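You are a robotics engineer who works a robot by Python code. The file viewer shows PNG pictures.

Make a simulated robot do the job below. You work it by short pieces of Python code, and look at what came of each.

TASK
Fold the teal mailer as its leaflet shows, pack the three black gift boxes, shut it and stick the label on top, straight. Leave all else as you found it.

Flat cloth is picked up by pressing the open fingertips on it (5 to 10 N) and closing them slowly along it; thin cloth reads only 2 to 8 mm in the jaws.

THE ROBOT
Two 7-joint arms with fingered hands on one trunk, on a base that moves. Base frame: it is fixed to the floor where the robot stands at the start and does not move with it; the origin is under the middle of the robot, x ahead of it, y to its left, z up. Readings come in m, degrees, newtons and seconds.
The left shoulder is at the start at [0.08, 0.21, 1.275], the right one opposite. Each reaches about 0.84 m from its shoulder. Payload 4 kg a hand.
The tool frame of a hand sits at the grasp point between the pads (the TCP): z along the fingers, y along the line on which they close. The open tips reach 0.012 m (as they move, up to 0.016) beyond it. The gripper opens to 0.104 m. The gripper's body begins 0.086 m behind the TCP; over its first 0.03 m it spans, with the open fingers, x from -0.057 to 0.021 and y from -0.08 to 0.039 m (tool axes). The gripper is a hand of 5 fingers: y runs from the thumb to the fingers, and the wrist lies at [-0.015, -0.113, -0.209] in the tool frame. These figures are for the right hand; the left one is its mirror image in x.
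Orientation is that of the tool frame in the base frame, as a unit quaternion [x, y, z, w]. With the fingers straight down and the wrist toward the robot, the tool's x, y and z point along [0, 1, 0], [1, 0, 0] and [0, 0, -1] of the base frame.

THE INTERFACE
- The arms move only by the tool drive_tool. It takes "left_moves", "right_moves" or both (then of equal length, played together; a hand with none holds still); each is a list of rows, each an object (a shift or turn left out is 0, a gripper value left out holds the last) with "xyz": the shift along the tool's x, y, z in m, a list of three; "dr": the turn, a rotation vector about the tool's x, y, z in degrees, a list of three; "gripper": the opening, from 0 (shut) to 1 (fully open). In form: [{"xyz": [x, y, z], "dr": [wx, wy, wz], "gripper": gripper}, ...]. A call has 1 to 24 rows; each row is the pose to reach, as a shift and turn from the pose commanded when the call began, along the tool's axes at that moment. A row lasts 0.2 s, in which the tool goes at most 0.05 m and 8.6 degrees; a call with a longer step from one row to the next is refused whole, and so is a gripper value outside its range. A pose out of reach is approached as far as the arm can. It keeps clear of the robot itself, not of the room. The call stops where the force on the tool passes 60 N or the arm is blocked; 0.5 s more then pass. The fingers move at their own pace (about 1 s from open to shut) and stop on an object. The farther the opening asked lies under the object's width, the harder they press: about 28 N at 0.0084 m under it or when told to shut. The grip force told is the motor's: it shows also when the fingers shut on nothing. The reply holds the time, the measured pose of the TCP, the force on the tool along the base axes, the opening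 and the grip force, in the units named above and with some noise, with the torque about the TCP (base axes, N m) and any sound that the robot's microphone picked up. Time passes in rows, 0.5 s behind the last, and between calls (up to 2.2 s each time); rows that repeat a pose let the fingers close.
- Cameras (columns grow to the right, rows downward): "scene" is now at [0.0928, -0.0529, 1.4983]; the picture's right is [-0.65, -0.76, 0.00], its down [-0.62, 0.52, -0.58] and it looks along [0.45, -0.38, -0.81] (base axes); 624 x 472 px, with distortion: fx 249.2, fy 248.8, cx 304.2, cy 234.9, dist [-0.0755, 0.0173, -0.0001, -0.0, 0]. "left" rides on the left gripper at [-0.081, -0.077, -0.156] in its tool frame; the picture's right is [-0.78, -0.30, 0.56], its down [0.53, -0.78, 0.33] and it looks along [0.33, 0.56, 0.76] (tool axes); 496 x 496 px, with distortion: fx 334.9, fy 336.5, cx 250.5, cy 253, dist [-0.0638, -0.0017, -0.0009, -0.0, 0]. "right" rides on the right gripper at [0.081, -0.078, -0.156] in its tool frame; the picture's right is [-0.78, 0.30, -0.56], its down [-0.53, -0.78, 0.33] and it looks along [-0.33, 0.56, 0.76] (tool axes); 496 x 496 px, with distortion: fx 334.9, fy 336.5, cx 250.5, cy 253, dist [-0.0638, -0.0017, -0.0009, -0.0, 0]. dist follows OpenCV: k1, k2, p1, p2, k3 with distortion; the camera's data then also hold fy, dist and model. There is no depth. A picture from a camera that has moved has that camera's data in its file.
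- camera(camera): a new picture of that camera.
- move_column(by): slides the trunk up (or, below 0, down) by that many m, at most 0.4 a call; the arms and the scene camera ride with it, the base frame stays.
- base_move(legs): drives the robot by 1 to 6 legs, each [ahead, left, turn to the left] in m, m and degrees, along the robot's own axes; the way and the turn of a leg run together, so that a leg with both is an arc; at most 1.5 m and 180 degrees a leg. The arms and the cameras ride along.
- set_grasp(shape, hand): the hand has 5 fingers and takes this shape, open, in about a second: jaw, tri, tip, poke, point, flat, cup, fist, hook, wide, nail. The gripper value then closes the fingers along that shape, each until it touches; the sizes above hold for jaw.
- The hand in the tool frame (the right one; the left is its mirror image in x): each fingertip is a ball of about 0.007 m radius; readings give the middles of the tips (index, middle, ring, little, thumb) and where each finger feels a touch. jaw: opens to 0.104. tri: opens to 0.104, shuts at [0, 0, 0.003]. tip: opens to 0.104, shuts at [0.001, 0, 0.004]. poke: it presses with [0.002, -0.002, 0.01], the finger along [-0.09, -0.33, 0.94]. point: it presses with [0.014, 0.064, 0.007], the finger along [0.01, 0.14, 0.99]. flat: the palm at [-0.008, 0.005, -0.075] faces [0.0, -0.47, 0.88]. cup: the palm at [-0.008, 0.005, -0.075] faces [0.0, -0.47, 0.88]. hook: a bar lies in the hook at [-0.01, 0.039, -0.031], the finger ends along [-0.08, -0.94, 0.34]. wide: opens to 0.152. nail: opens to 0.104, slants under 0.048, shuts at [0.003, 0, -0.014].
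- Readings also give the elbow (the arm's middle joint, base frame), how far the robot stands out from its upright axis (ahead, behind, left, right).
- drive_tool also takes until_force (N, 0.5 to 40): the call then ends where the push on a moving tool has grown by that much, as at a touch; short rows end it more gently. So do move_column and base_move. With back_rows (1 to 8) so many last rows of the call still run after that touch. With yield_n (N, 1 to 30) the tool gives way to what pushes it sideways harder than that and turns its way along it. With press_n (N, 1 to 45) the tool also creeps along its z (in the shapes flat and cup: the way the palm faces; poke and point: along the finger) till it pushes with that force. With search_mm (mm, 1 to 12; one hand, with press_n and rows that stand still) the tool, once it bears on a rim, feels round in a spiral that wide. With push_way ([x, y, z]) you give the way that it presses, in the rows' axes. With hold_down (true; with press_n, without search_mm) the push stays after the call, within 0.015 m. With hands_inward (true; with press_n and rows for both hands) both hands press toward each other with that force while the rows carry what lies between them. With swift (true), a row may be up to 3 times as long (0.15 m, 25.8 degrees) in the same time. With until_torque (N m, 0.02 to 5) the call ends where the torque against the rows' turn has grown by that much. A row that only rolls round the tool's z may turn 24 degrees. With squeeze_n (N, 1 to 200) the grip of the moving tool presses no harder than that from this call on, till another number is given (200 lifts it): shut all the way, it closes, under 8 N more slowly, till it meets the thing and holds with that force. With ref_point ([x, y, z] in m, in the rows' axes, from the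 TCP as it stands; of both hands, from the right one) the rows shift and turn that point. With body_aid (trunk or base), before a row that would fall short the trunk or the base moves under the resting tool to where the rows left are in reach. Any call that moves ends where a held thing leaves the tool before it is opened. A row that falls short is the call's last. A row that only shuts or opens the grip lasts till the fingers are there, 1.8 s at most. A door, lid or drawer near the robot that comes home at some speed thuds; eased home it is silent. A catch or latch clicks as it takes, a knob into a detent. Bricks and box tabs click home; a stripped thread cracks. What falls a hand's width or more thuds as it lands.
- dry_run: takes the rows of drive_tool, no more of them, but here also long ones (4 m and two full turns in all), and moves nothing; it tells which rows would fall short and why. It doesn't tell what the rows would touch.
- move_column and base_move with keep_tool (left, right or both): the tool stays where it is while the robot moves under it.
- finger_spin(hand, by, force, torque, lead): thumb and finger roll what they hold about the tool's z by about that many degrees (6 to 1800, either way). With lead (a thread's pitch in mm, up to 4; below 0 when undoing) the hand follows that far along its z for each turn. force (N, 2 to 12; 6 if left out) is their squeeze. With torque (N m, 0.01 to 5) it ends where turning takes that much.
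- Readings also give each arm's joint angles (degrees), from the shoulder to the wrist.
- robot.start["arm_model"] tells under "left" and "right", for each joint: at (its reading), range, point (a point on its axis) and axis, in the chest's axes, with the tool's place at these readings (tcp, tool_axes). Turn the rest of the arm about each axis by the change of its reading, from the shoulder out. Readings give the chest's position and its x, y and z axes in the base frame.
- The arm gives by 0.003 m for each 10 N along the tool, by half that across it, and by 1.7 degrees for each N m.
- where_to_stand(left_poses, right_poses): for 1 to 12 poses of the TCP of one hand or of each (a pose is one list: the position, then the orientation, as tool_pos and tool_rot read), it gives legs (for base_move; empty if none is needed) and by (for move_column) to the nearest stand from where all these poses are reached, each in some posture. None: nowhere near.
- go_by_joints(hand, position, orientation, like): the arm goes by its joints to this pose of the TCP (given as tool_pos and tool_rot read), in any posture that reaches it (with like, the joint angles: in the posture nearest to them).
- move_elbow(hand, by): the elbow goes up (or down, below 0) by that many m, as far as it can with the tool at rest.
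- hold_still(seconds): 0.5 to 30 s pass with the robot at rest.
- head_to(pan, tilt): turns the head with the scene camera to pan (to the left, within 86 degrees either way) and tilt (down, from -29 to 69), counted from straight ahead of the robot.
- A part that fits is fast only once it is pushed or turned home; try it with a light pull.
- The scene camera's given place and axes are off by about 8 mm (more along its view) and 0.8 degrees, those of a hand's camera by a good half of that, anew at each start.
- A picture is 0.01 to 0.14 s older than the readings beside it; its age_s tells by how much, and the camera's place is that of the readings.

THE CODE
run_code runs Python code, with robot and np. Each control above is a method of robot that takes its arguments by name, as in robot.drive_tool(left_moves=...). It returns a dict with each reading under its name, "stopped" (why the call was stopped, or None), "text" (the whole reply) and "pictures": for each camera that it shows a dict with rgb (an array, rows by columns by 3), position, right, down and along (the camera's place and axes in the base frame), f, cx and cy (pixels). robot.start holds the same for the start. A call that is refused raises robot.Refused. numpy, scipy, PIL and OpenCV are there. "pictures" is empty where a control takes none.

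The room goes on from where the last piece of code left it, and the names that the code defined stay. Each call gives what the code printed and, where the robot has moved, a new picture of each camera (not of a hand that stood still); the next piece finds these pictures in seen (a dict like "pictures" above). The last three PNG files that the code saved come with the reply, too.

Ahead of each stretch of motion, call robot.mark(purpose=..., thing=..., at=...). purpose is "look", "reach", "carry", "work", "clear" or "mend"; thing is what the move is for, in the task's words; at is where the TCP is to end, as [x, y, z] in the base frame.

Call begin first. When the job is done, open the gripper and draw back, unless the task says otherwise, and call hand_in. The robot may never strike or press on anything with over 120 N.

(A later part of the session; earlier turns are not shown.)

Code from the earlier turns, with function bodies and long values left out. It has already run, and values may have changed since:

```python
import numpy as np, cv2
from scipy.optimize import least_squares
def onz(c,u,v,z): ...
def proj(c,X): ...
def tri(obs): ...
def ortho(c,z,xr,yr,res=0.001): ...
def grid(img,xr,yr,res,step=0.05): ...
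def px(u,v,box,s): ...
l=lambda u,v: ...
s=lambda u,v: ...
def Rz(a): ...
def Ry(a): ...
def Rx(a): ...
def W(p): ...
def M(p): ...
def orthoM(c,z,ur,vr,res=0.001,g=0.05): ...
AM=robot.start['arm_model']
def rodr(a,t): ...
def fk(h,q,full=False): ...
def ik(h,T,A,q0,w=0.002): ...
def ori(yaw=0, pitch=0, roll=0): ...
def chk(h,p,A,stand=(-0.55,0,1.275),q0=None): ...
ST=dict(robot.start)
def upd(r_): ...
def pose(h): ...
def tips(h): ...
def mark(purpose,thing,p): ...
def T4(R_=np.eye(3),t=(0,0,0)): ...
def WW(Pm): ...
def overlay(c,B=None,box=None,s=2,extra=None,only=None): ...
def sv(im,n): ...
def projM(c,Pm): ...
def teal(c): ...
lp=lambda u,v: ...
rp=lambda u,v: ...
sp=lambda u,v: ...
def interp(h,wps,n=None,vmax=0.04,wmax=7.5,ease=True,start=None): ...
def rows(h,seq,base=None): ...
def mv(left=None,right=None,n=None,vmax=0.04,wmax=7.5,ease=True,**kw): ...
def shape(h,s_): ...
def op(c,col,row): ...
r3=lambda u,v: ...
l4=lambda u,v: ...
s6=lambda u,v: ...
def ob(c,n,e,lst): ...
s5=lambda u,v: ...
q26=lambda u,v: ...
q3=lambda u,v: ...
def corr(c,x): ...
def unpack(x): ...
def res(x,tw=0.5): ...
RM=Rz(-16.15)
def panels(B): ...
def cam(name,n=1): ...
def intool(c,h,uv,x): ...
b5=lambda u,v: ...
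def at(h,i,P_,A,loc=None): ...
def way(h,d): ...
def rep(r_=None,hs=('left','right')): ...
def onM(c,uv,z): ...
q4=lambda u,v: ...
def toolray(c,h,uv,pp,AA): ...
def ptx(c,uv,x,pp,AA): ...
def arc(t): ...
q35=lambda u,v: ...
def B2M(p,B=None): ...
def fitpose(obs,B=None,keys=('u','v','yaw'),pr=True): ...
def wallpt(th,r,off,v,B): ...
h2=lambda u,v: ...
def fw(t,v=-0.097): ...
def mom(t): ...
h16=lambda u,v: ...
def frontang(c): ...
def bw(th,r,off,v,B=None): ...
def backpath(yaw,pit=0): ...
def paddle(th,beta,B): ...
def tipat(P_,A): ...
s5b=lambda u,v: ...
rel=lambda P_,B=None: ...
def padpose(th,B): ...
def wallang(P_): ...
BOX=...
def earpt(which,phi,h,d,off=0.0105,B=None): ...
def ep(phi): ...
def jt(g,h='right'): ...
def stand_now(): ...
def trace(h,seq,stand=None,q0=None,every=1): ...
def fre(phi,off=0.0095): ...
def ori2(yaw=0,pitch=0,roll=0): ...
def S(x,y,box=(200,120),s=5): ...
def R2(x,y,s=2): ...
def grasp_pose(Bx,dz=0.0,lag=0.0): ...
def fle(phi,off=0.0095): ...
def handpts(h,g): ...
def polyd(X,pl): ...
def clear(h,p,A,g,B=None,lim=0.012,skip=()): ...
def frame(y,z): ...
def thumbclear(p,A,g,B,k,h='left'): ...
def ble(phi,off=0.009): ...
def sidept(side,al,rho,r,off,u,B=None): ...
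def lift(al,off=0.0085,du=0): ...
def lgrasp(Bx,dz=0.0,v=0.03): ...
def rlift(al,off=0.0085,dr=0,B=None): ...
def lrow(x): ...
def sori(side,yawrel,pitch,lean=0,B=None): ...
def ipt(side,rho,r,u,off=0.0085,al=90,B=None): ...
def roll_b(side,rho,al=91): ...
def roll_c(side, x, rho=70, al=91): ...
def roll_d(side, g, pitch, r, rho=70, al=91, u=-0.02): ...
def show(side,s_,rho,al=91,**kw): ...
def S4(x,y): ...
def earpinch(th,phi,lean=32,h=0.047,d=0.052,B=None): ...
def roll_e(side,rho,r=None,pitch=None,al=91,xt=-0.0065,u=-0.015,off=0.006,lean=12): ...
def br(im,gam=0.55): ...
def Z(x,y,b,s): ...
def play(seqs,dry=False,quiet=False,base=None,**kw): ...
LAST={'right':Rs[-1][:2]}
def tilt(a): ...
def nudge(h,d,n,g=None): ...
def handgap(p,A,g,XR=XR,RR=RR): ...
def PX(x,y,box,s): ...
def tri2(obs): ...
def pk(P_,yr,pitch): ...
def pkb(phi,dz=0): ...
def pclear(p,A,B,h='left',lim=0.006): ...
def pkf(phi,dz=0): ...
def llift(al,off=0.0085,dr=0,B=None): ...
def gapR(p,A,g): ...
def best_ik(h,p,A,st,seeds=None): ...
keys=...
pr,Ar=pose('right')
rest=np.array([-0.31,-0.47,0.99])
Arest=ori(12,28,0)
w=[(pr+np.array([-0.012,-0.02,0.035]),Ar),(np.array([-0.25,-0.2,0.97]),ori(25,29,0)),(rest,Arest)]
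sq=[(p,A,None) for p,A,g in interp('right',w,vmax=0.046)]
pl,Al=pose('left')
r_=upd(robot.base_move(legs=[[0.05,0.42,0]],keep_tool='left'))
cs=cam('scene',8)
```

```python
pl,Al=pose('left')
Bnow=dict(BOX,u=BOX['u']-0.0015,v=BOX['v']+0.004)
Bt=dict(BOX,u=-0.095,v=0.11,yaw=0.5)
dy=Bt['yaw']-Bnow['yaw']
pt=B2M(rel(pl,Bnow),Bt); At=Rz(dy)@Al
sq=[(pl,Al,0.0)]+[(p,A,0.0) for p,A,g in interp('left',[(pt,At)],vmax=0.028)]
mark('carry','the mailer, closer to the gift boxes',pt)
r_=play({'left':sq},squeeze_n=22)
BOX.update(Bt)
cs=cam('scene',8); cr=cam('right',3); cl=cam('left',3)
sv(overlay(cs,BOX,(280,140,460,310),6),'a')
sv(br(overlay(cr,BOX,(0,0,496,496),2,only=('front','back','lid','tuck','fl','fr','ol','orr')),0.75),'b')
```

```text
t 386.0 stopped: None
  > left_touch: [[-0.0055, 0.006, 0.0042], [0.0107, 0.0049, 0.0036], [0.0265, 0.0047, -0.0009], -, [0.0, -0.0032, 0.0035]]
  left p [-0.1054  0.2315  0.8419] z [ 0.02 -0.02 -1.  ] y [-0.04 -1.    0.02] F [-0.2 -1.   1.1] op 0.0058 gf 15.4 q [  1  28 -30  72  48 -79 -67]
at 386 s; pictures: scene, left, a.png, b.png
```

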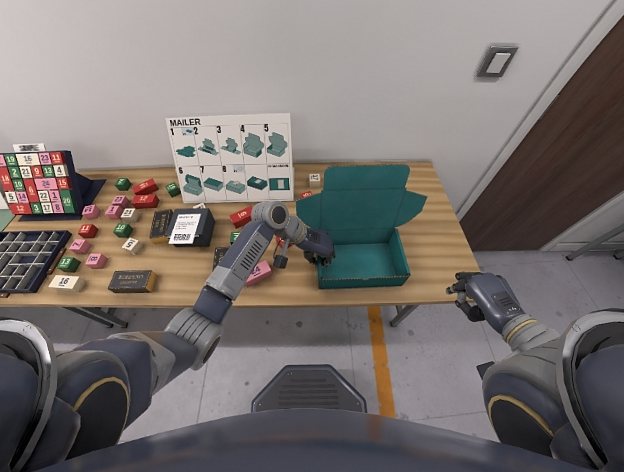

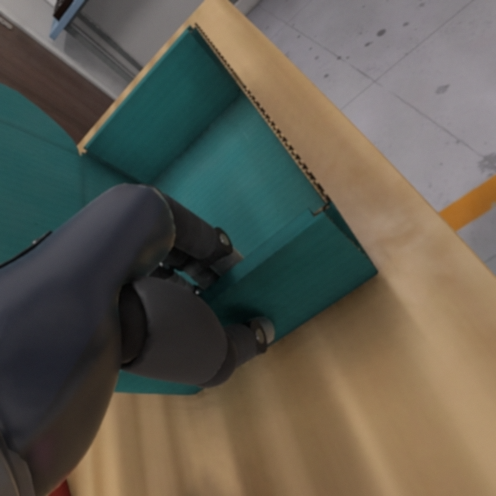

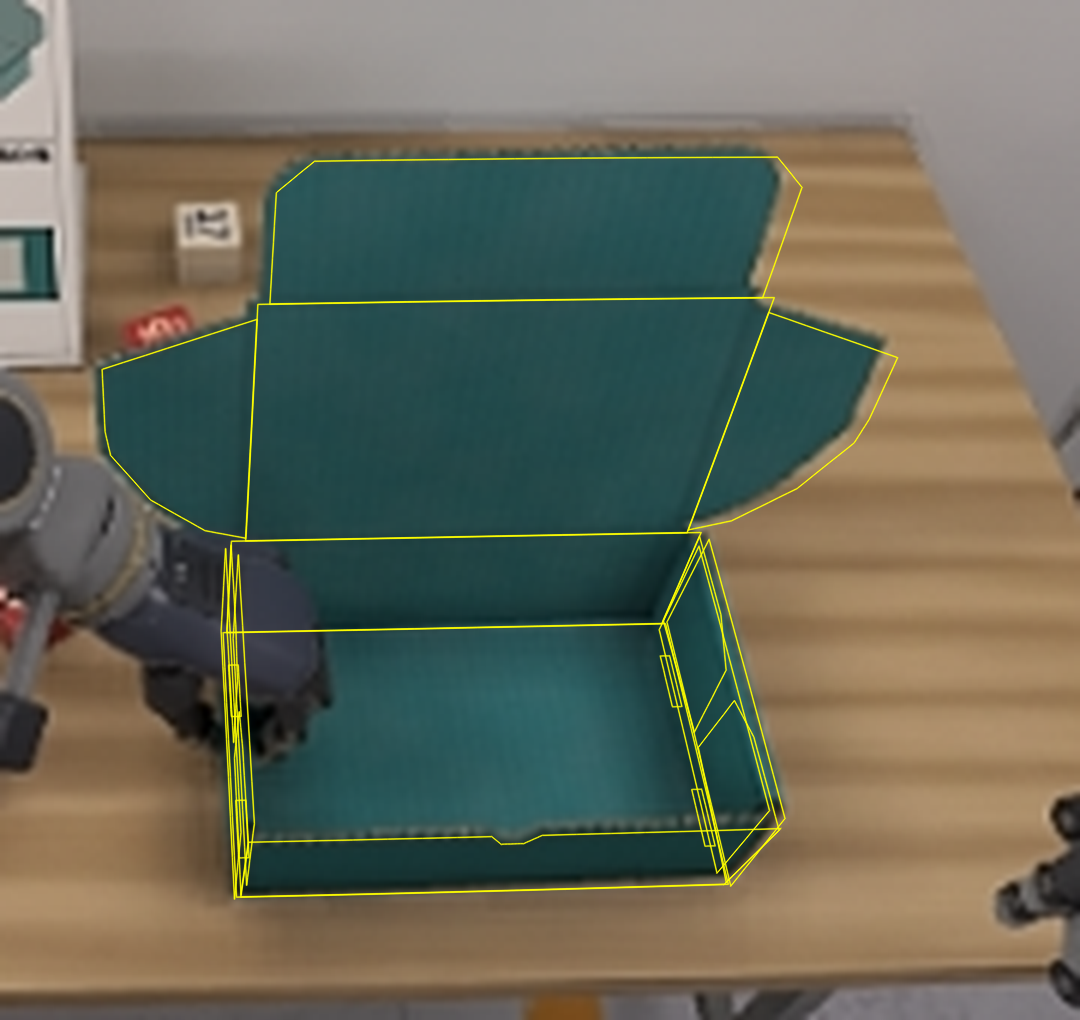

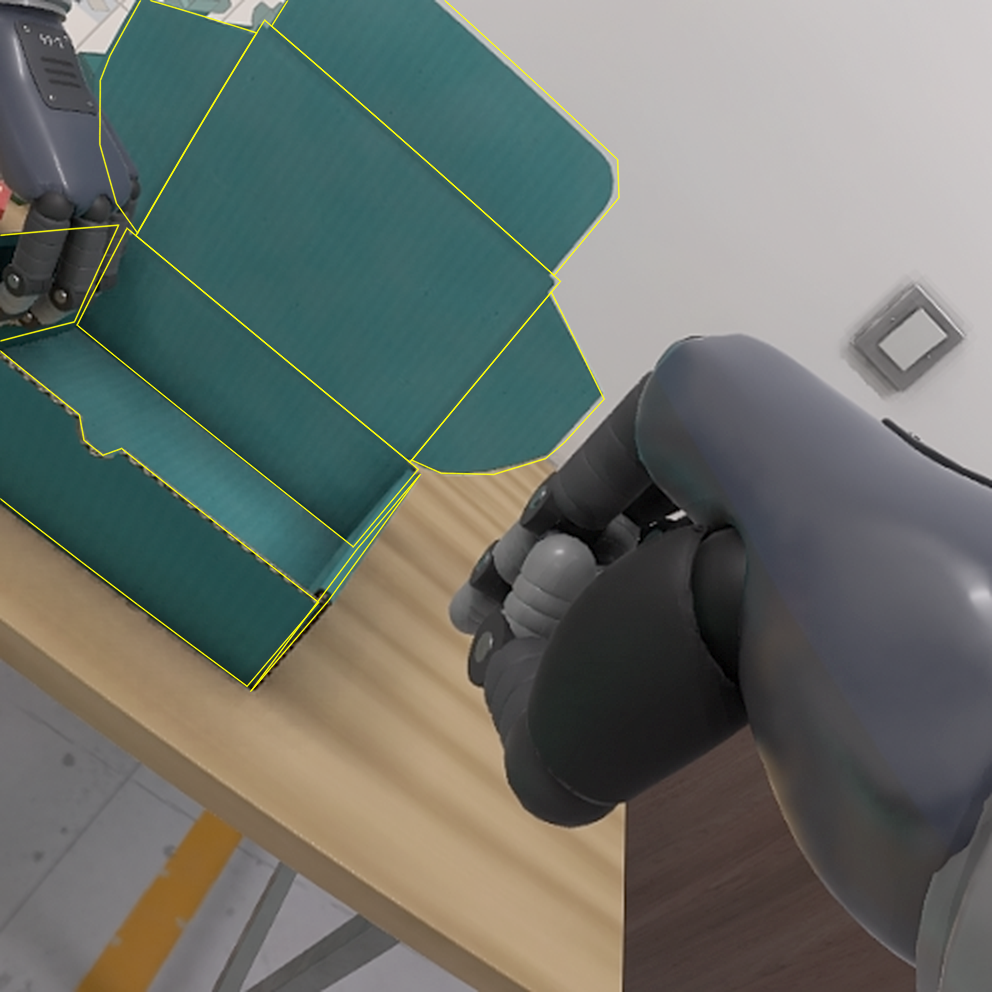

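```python
pl,Al=pose('left')
AG=lambda yaw,lean=8,pitch=0: Rz(yaw)@Ry(-lean)@ori(-90,pitch,0)
hov=np.array([-0.110,0.517,0.895])
w=[(pl+np.array([-0.003,0.001,0.06]),Al,0.35),(np.array([-0.115,0.38,0.92]),AG(1),0.65),(hov,AG(3.5),0.8)]
sq=[(p,A,max(g,0.28)) for p,A,g in interp('left',w)]
r_=play({'left':sq},dry=True)
if 'every row' in r_['text']:
    mark('clear','left wall of the mailer',pl)
    r_=play({'left':[(pl,Al,0.27)]},quiet=True)
    mark('reach','first black gift box',hov)
    r_=play({'left':sq})
    cl=cam('left',4); cs=cam('scene',6)
    sv(br(overlay(cl,None,None,2),0.7),'a'); sv(br(overlay(cs,None,(90,170,330,310),4.5),0.75),'b')
```

```text
DRY 11 every row is in reach
t 390.1 stopped: None
  left p [-0.108   0.5178  0.8945] z [ 0.13  0.   -0.99] y [ 0.05 -1.    0.  ] F [ 0.5  0.5 -0.5] op 0.0842 gf 0.1 q [  36   24  -17   86   47 -108  -95]
at 390 s; pictures: scene, left, a.png, b.png
```

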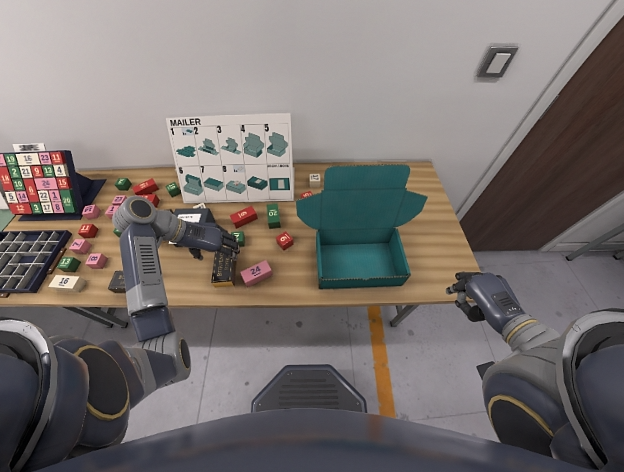

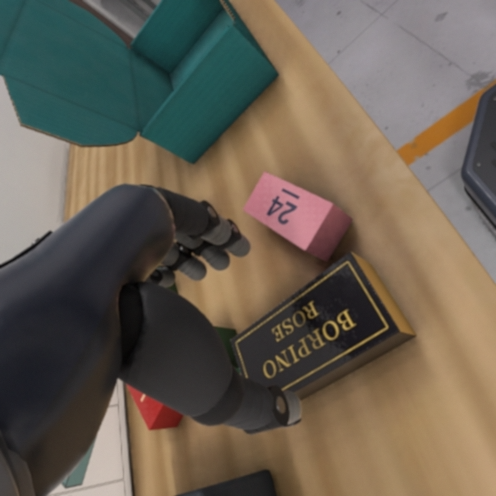

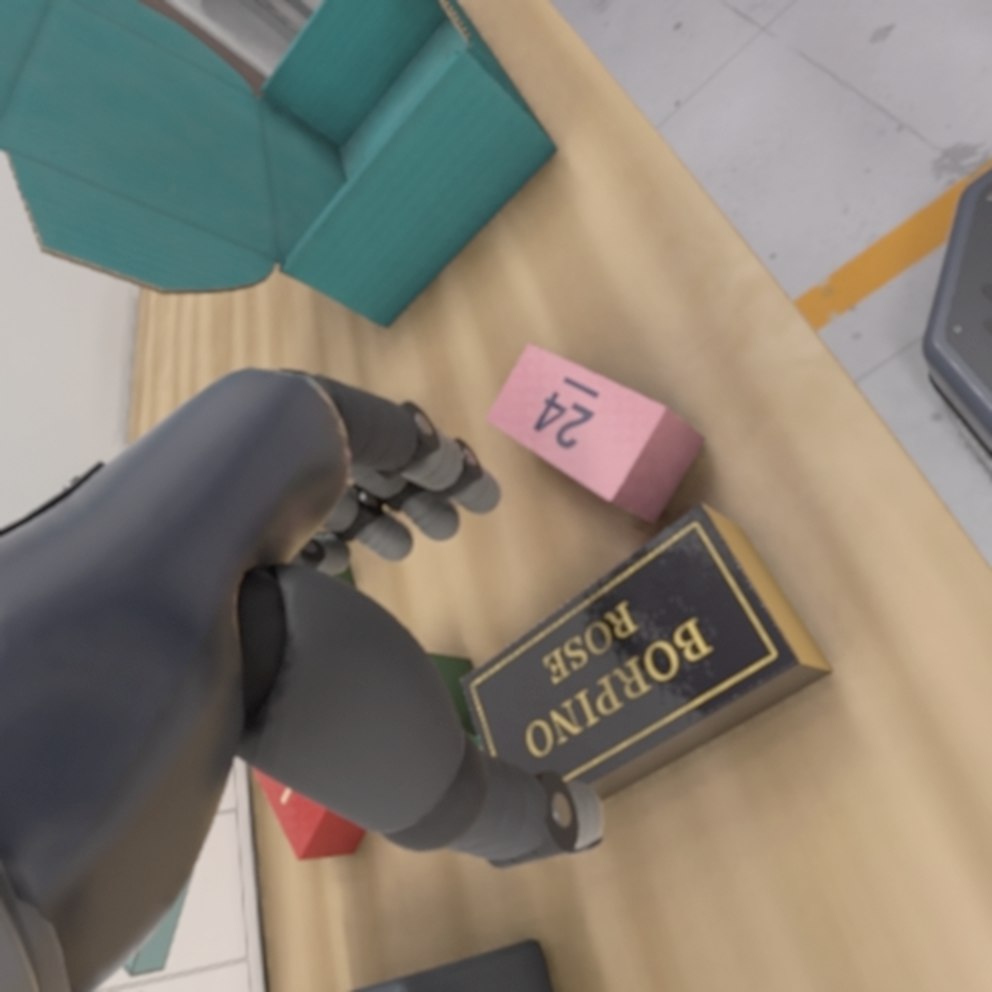

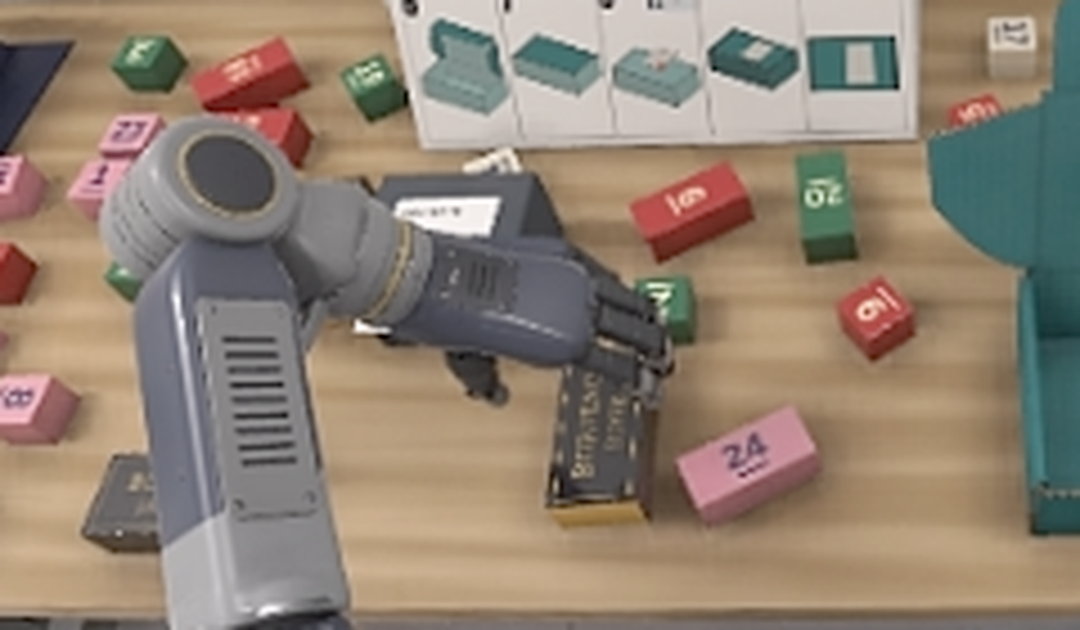

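```python
def gcorn(G):
    L_,W_,H_=G['L'],G['W'],G['H']; out={}
    for a,an in ((-1,'f'),(1,'b')):
        for b,bn in ((-1,'r'),(1,'l')):
            for c_,cn in ((0,'b'),(1,'t')):
                out[cn+an+bn]=Rz(G['yaw'])@np.array([a*L_/2,b*W_/2,0])+[G['u'],G['v'],G.get('z',0.8)+c_*H_]
    return out
def fitg(obs,G,keys):
    def f(x):
        C=gcorn(dict(G,**dict(zip(keys,x)))); return np.concatenate([(projM(c_,C[n])[0]-uv)*wt for c_,uv,n,wt in obs])
    s_=least_squares(f,[G[k] for k in keys],x_scale=[1 if k=='yaw' else 0.001 for k in keys],loss='soft_l1')
    print({k:round(float(x),4) for k,x in zip(keys,s_.x)},np.round(s_.fun,1)); return dict(G,**dict(zip(keys,s_.x)))
def govl(c_,G,box,s,B=None):
    im=overlay(c_,B,box,s); C=gcorn(G); box=box or (0,0)
    for a,b in (('tfr','tfl'),('tfl','tbl'),('tbl','tbr'),('tbr','tfr'),('bfr','bfl'),('bfl','bbl'),('bbl','bbr'),('bbr','bfr'),('tfr','bfr'),('tfl','bfl'),('tbl','bbl'),('tbr','bbr')):
        p_,q_=[((projM(c_,C[k])[0]-box[:2]+0.5)*s-0.5) for k in (a,b)]
        cv2.line(im,tuple(np.round(p_).astype(int).tolist()),tuple(np.round(q_).astype(int).tolist()),(0,255,255),1,cv2.LINE_AA)
    return im
Z=(0,0)
obs=[(cl,PX(*xy,Z,2),n,1) for xy,n in (((703,503),'tfr'),((805,663),'tfl'),((462,678),'tbr'),((832,672),'bfl'),((737,521),'bfr'))]
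obs+=[(cs,PX(*xy,(90,170),4.5),n,0.7) for xy,n in (((548,505),'tfl'),((641,502),'tfr'),((558,527),'bfl'),((650,521),'bfr'))]
G1=fitg(obs,dict(u=-0.104,v=0.517,yaw=3,L=0.12,W=0.055,H=0.04),('u','v','yaw','L','W','H'))
sv(br(govl(cl,G1,(200,150,450,430),3.6),0.7),'a')
Bn=fitpose([(cl,PX(*xy,Z,2),'ol',i) for xy,i in (((553,149),0),((387,323),1),((284,270),2),((470,52),3))]+[(cl,PX(258,97,Z,2),'back',3)])
cr=cam('right',4)
sv(br(overlay(cr,Bn,(0,80,260,370),3.5,only=('front','back','ol','orr','ir','il')),0.75),'b')
```

```text
{'u': -0.0982, 'v': 0.5182, 'yaw': 4.2602, 'L': 0.1239, 'W': 0.0623, 'H': 0.0289} [ 0.3 -0.7 -0.3  0.5  0.1  0.1  0.1 -0.3 -0.1  0.6 -0.2  0.7  0.2  0.1
  0.4  0.   0.5 -0.1]
{'u': np.float64(-0.0948), 'v': np.float64(0.117), 'yaw': np.float64(0.7211)} res [ 4.5 -0.1 -0.2  3.5 -0.5  0.3 -2.  -2.  -0.9 -1.7]
at 390 s; pictures: a.png, b.png
```

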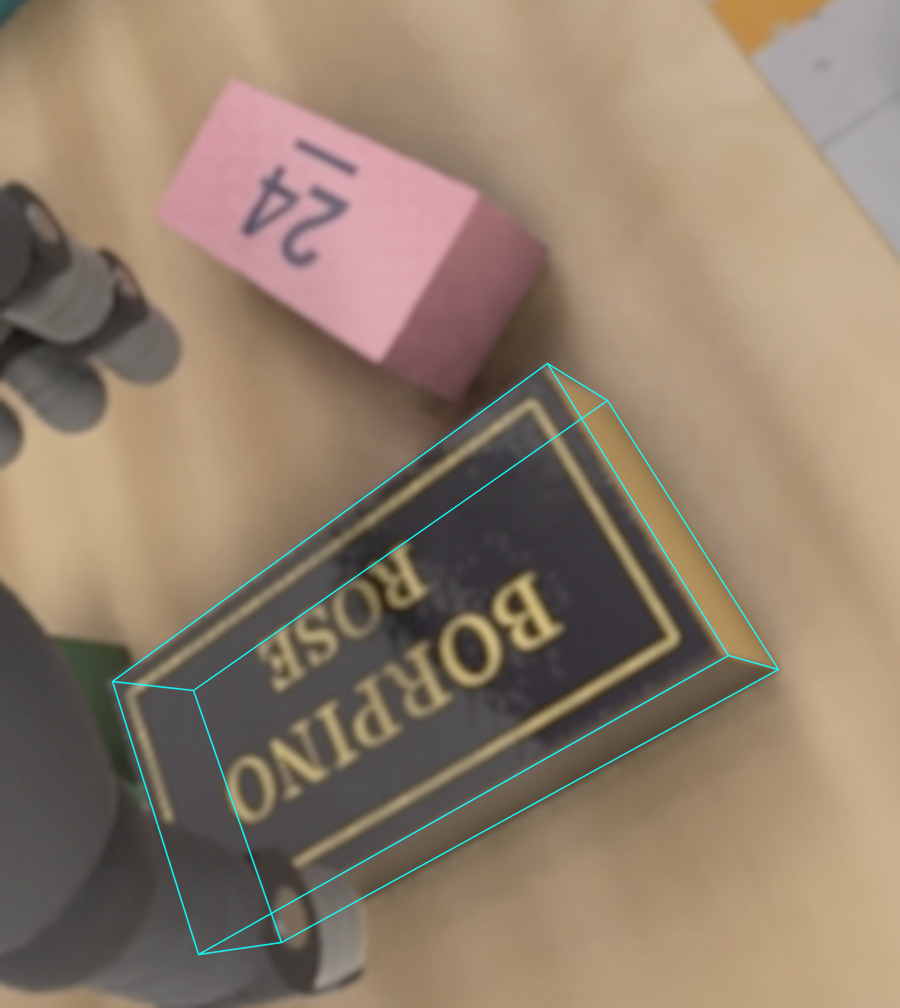

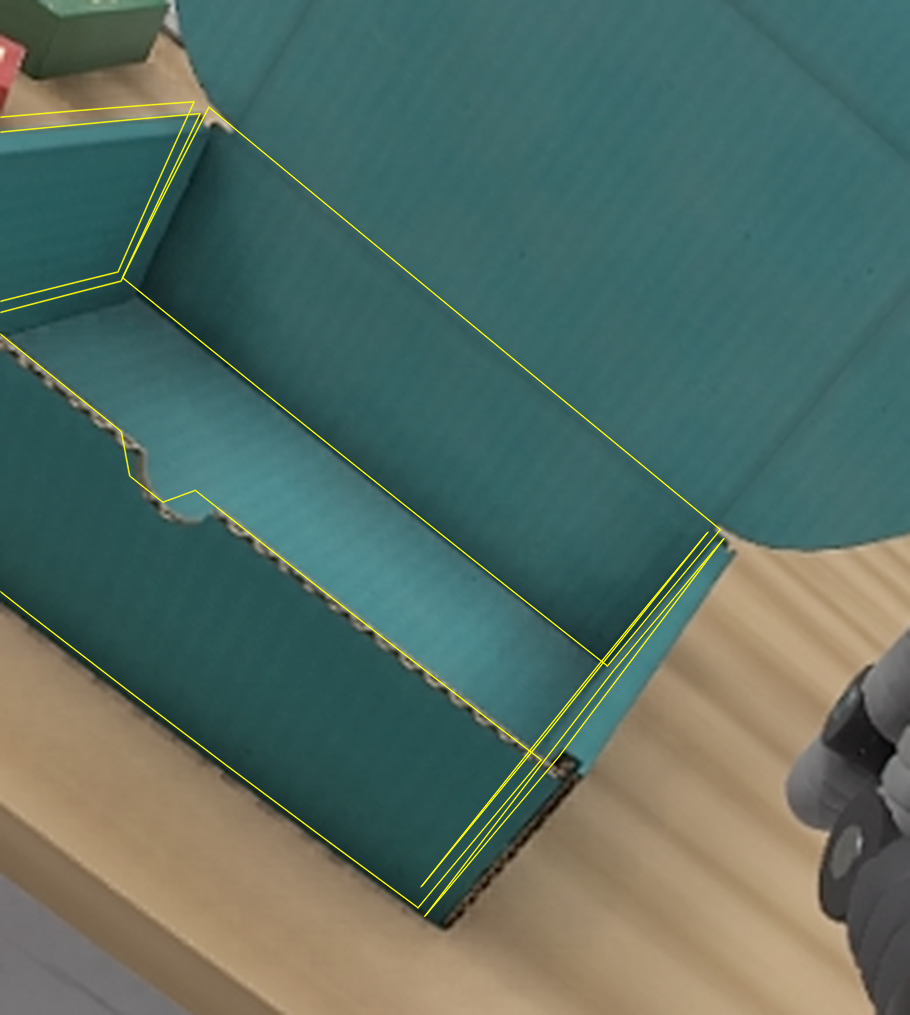

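```python
print('pink',[np.round(onM(cl,PX(*xy,Z,2),z),3) for xy,z in (((655,521),0.8),((613,500),0.835),((490,415),0.835))],'green',np.round(onM(cl,PX(470,660,Z,2),0.80),3))
AG1=AG(G1['yaw'],4)
pg=np.array([G1['u']-0.002,G1['v']-0.0005,0.8215])
sq=interp('left',[(pg+np.array([0,0,0.03]),AG1,0.73),(pg,AG1,0.73)],vmax=0.03)
sq=[(p,A,0.73) for p,A,g in sq]
mark('reach','first black gift box',pg)
r_=play({'left':sq},quiet=True); print(r_['stopped'])
if not r_['stopped']:
    r_=play({'left':[(pg,AG1,0.45)]},base={'left':LAST['left']},squeeze_n=12)
pl,Al=pose('left')
print([np.round(pl+Al@np.array(t),4) for t in ST['left_touch'] if t is not None])
cl=cam('left',2); sv(br(govl(cl,G1,(150,130,450,430),3.2),0.7),'a')
```

```text
pink [array([-0.129,  0.463,  0.8  ]), array([-0.13 ,  0.465,  0.835]), array([-0.092,  0.392,  0.835])] green [-0.017  0.472  0.8  ]
None
t 392.7 stopped: None
  > left_touch: [[-0.0061, 0.0277, 0.0038], [0.0114, 0.0275, 0.0041], [0.0266, 0.026, -0.0003], [0.042, 0.0257, -0.0101], [-0.0015, -0.0323, 0.0037]]
  left p [-0.0996  0.5163  0.8229] z [ 0.08  0.02 -1.  ] y [ 0.07 -1.   -0.01] F [-0.2  0.2  0.3] op 0.0531 gf 12.1 q [  34   24  -18   72   44  -98 -100]
[array([-0.1033,  0.4883,  0.8184]), array([-0.0859,  0.4898,  0.8194]), array([-0.0712,  0.4923,  0.825 ]), array([-0.0567,  0.4936,  0.836 ]), array([-0.1032,  0.5485,  0.8194])]
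at 393 s; pictures: scene, left, a.png
```

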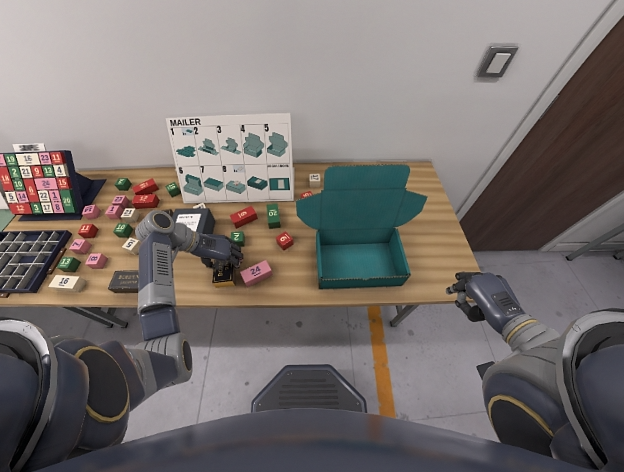

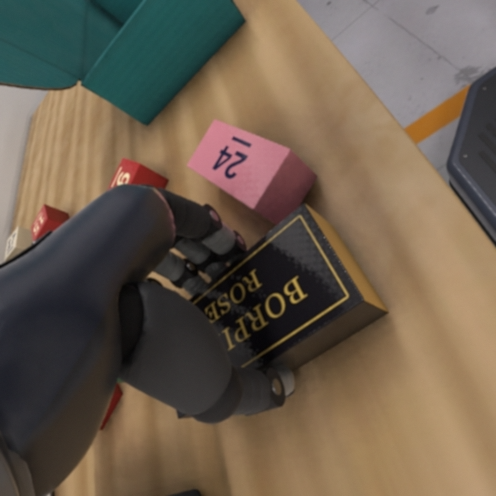

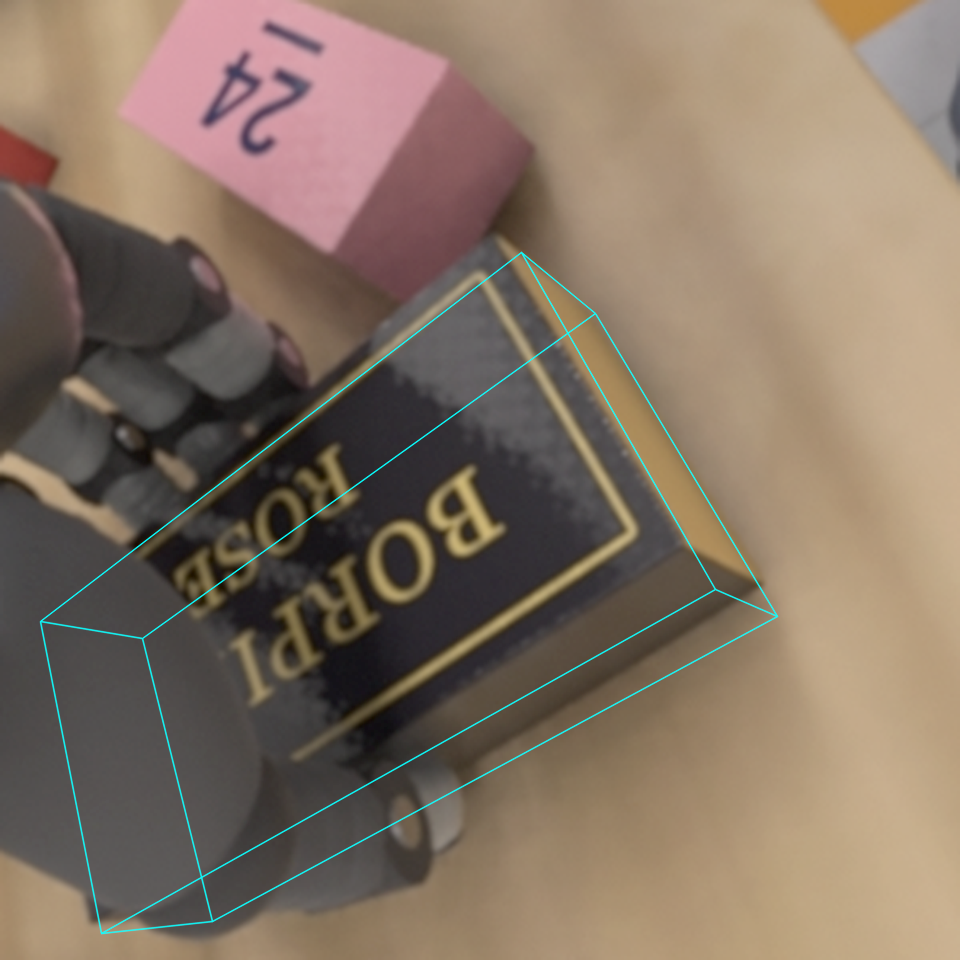

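```python
b_=(150,130)
obs=[(cl,PX(*xy,b_,3.2),n,1) for xy,n in (((497,235),'tfr'),((683,548),'tfl'),((765,585),'bfl'))]
G1b=fitg(obs,dict(G1,L=0.119,H=0.035),('u','v','yaw','W','H'))
sv(br(govl(cl,G1b,(150,130,450,430),3.2),0.7),'a')
print(ST['left_fingertips'])
cs=cam('scene',8); sv(br(overlay(cs,None,(95,195,235,305),7),0.75),'b')
```

```text
{'u': -0.1006, 'v': 0.5165, 'yaw': 5.3868, 'W': 0.058, 'H': 0.0357} [ 0.  -0.   0.2 -0.5 -0.3  0.6]
[[-0.0057, 0.0322, 0.0036], [0.0116, 0.0319, 0.004], [0.0291, 0.0323, 0.0002], [0.0418, 0.0307, -0.0132], [-0.0009, -0.037, 0.003]]
at 393 s; pictures: a.png, b.png
```

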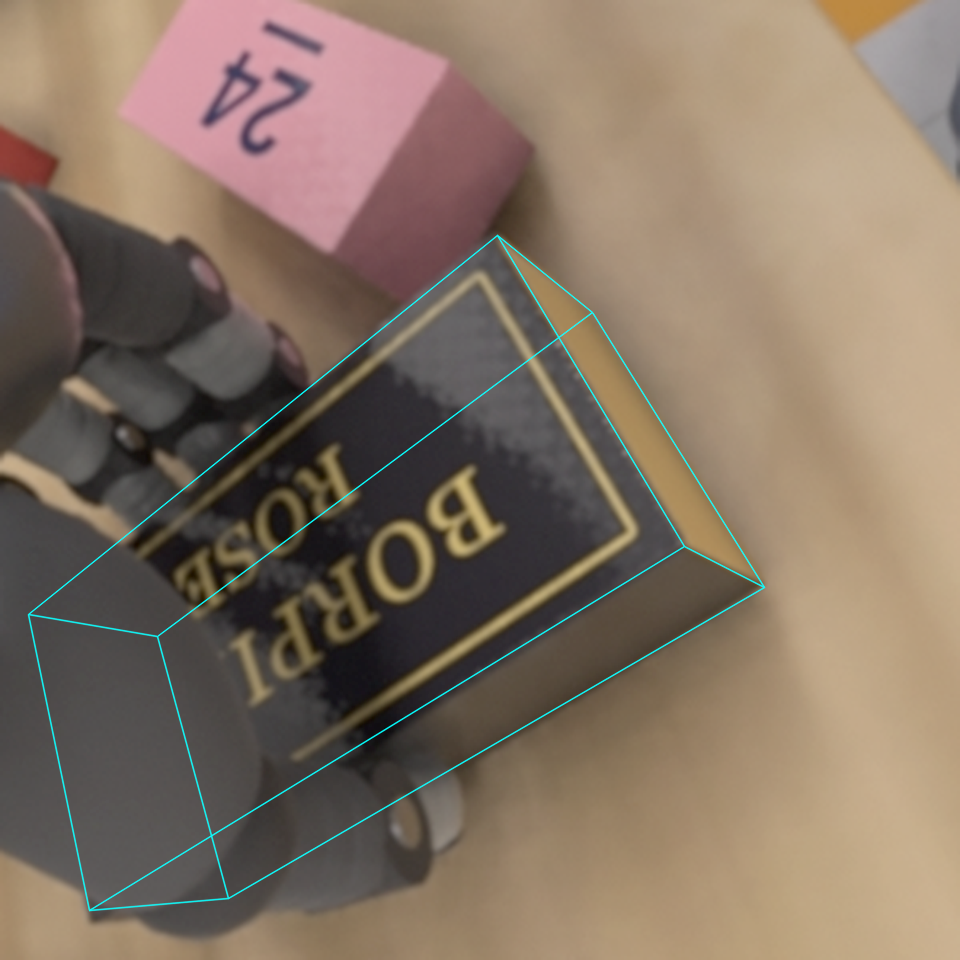

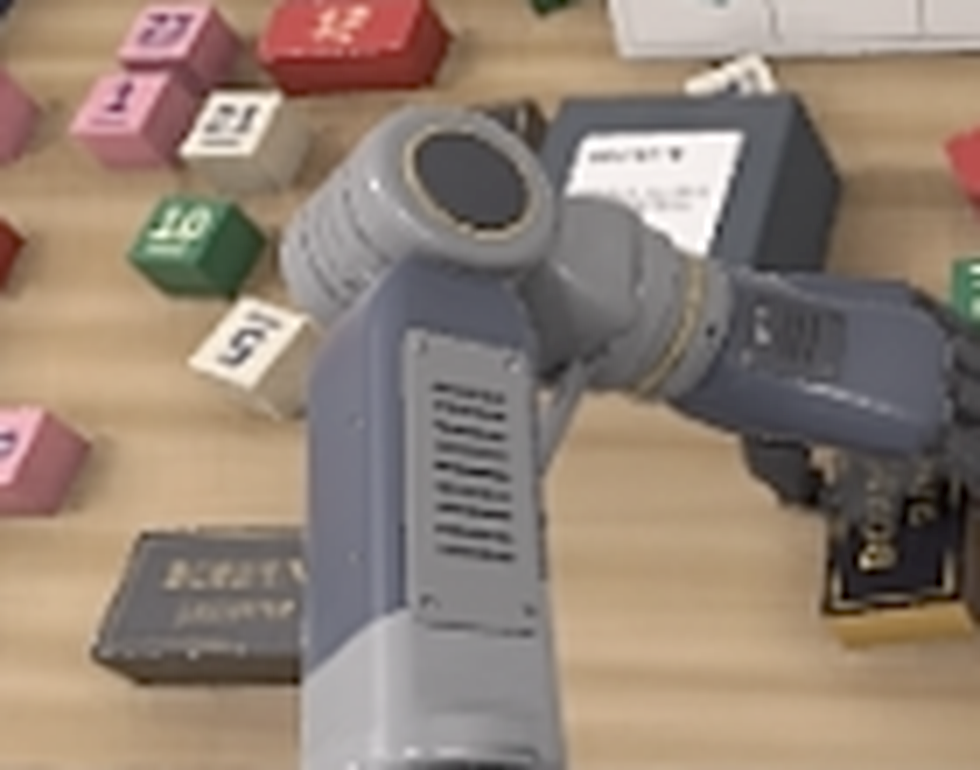

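```python
GL,GW,GH=0.120,0.058,0.036
def inhand(G):
    p,A=pose('left'); c_=np.array([G['u'],G['v'],0.8]); return A.T@(c_-p), A.T@Rz(G['yaw'])
def placepose(ih,u,v,zb,yaw=0,B=None):
    B=BOX if B is None else B
    A=Rz(B['yaw']+yaw)@ih[1].T; return B2M((u,v,zb),B)-A@ih[0],A
pl,Al=pose('left')
ih=inhand(dict(u=-0.0995,v=0.5186,yaw=5.0))
pH,AH=placepose(ih,0.004,-0.052,0.895)
w=[(pl+np.array([0,0,0.05]),Al),(np.array([-0.105,0.36,0.93]),AH),(np.array([-0.1,0.2,0.93]),AH),(pH,AH)]
sq=[(p,A,None) for p,A,g in interp('left',w)]
for s_ in sq[::2]: print(np.round(s_[0],3),clear('left',s_[0],s_[1],0.56,lim=0.02))
r_=play({'left':sq},dry=True)
if 'every row' in r_['text']:
    mark('carry','first black gift box',pH)
    r_=play({'left':sq})
    cl=cam('left',3); cr=cam('right',3)
    sv(br(overlay(cl,BOX,None,2,only=('floor','front','back','ir','il')),0.7),'a')
    sv(br(overlay(cr,BOX,(0,60,260,370),3,only=('front','back','ir','il')),0.75),'b')
```

```text
[-0.1    0.516  0.845] {}
[-0.1    0.502  0.893] {}
[-0.103  0.428  0.921] {}
[-0.105  0.349  0.93 ] {}
[-0.103  0.28   0.93 ] {}
[-0.1   0.21  0.93] {}
[-0.097  0.14   0.927] {}
[-0.092  0.071  0.92 ] {}
DRY 16 every row is in reach
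t 396.5 stopped: None
  > left_touch: [[-0.0055, 0.0266, 0.0038], [0.0112, 0.027, 0.0042], [0.0277, 0.0259, -0.0005], [0.042, 0.0248, -0.0098], [0.0001, -0.0323, 0.0032]]
  left p [-0.0916  0.0564  0.9199] z [ 0.08  0.01 -1.  ] y [ 0.   -1.   -0.01] F [ 0.1 -0.6 -0.5] op 0.0525 gf 11.6 q [-25  49 -30  56  44 -69 -44]
at 397 s; pictures: scene, left, a.png, b.png
```

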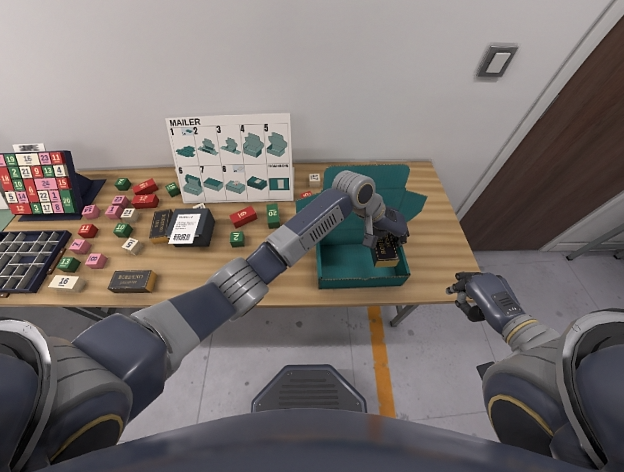

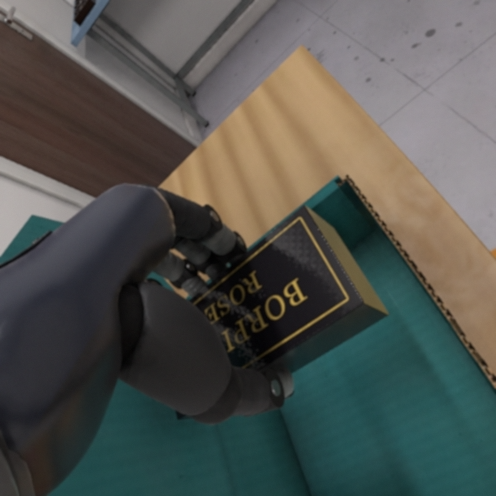

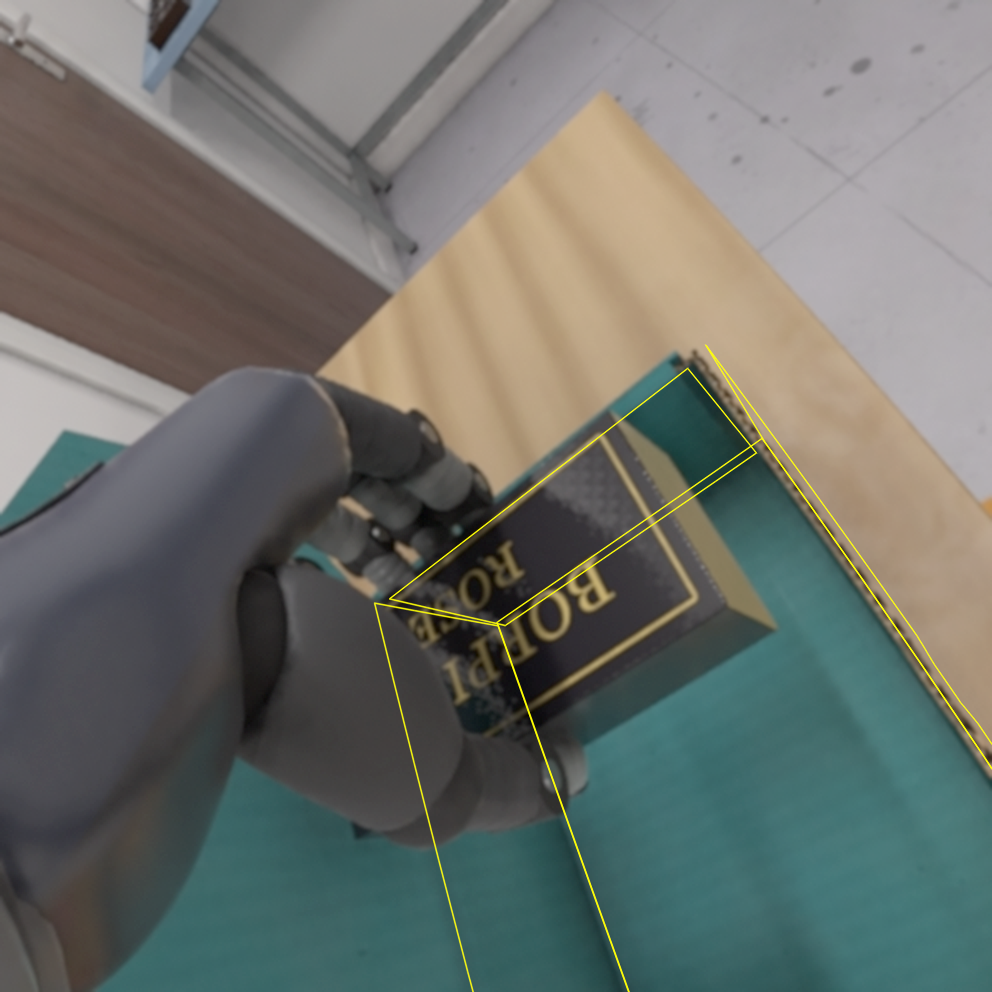

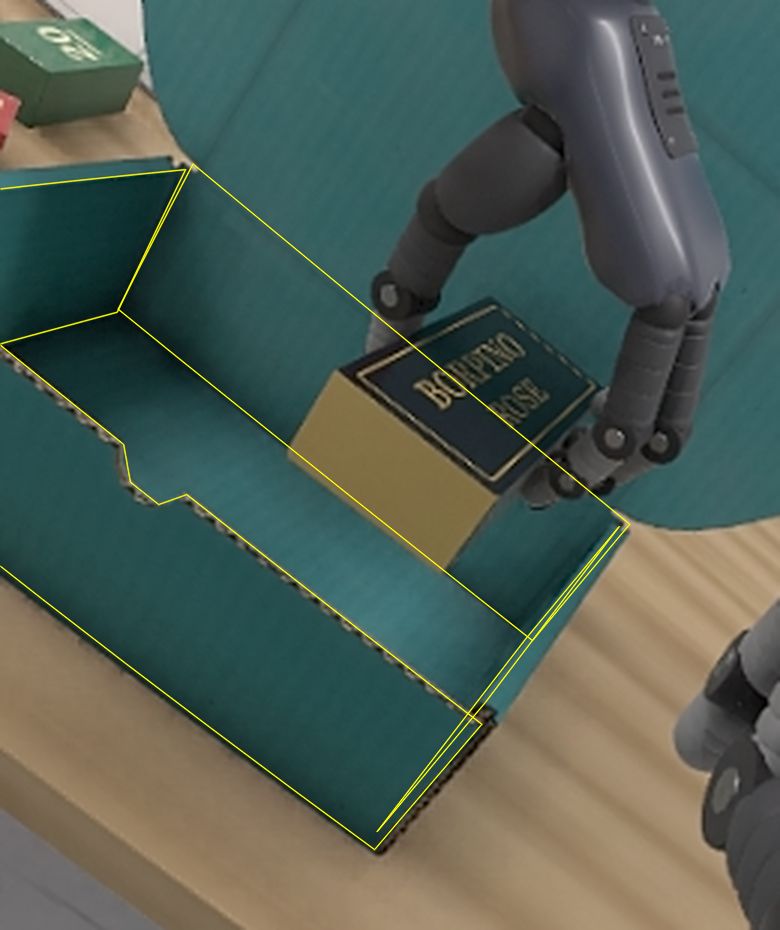

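```python
obs=[(cr,PX(*xy,(0,60),3),n,1) for xy,n in (((342,372),'tfl'),((497,492),'tfr'),((492,298),'tbl'),((605,385),'tbr'),((287,452),'bfl'),((443,570),'bfr'))]
obs+=[(cl,PX(*xy,Z,2),n,1) for xy,n in (((610,410),'tfr'),((728,607),'tfl'),((775,630),'bfl'))]
Gh=fitg(obs,dict(u=-0.091,v=0.058,yaw=0.5,L=0.12,W=0.058,H=0.036,z=0.895),('u','v','yaw','z','L','W','H'))
print(np.round(rel((Gh['u'],Gh['v'],0)),4),np.round(rel(pose('left')[0]),4))
```

```text
{'u': -0.0938, 'v': 0.0589, 'yaw': 2.1775, 'z': 0.8979, 'L': 0.1138, 'W': 0.0566, 'H': 0.0345} [ 1.6 -0.9  1.8  0.1  0.1 -0.6  0.3  1.5  3.1  0.7  0.8 -0.4  0.8  3.2
  0.3 -0.3  1.3  0.4]
[ 0.0008 -0.0511  0.    ] [ 0.0029 -0.0537  0.9199]
at 397 s; pictures: none, as the robot has not moved
```

```python
GL,GW,GH=0.118,0.0575,0.0355
pP,AP=placepose(ih,0.009,-0.056,0.8030,yaw=-1)
print(np.round(rel(pP),4),clear('left',pP,AP,0.62,lim=0.02))
sq=[(p,A,None) for p,A,g in interp('left',[(pP+np.array([-0.002,0.001,0.04]),AP),(pP+np.array([0,0,0.006]),AP)],vmax=0.03)]+[(pP,AP,None)]
mark('carry','first black gift box',pP)
r_=play({'left':sq})
if not r_['stopped']:
    mark('clear','first black gift box',pP)
    r_=play({'left':[(pP,AP,0.63)]},base={'left':LAST['left']})
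cl=cam('left',2); cr=cam('right',2); cs=cam('scene',8)
sv(br(overlay(cl,None,(120,100,496,450),2.5),0.7),'a')
sv(br(overlay(cr,None,(0,60,260,370),3),0.75),'b')
sv(br(overlay(cs,None,(95,195,235,305),7),0.75),'c')
```

```text
[ 0.0087 -0.0583  0.8259] {'floor': ('idx_t', 11), 'efr': ('idx', 4), 'ebr': ('ring', 1), 'orr': ('ring', 5), 'ir': ('ring', -2), 'table': ('idx_t', 15)}
t 398.1 stopped: None
  > left_touch: [[-0.0046, 0.027, 0.0036], [0.0109, 0.0271, 0.0044], [0.0268, 0.0262, 0.0001], [0.0421, 0.0257, -0.0104], [0.0005, -0.032, 0.0032]]
  left p [-0.0862  0.0525  0.8261] z [ 0.08  0.01 -1.  ] y [-0.02 -1.   -0.01] F [-0.5  0.5  0.4] op 0.0525 gf 11.8 q [-29  48 -28  38  48 -56 -57]
t 399.3 stopped: None
  > left_touch: [-, [0.0112, 0.0682, -0.0379], -, -, -]
  left p [-0.0858  0.0529  0.8265] z [ 0.08  0.01 -1.  ] y [-0.02 -1.   -0.01] F [ 0.1  0.8 -0.8] op 0.0671 gf 0.0 q [-29  48 -28  38  48 -56 -57]
at 399 s; pictures: scene, left, a.png, b.png, c.png
```

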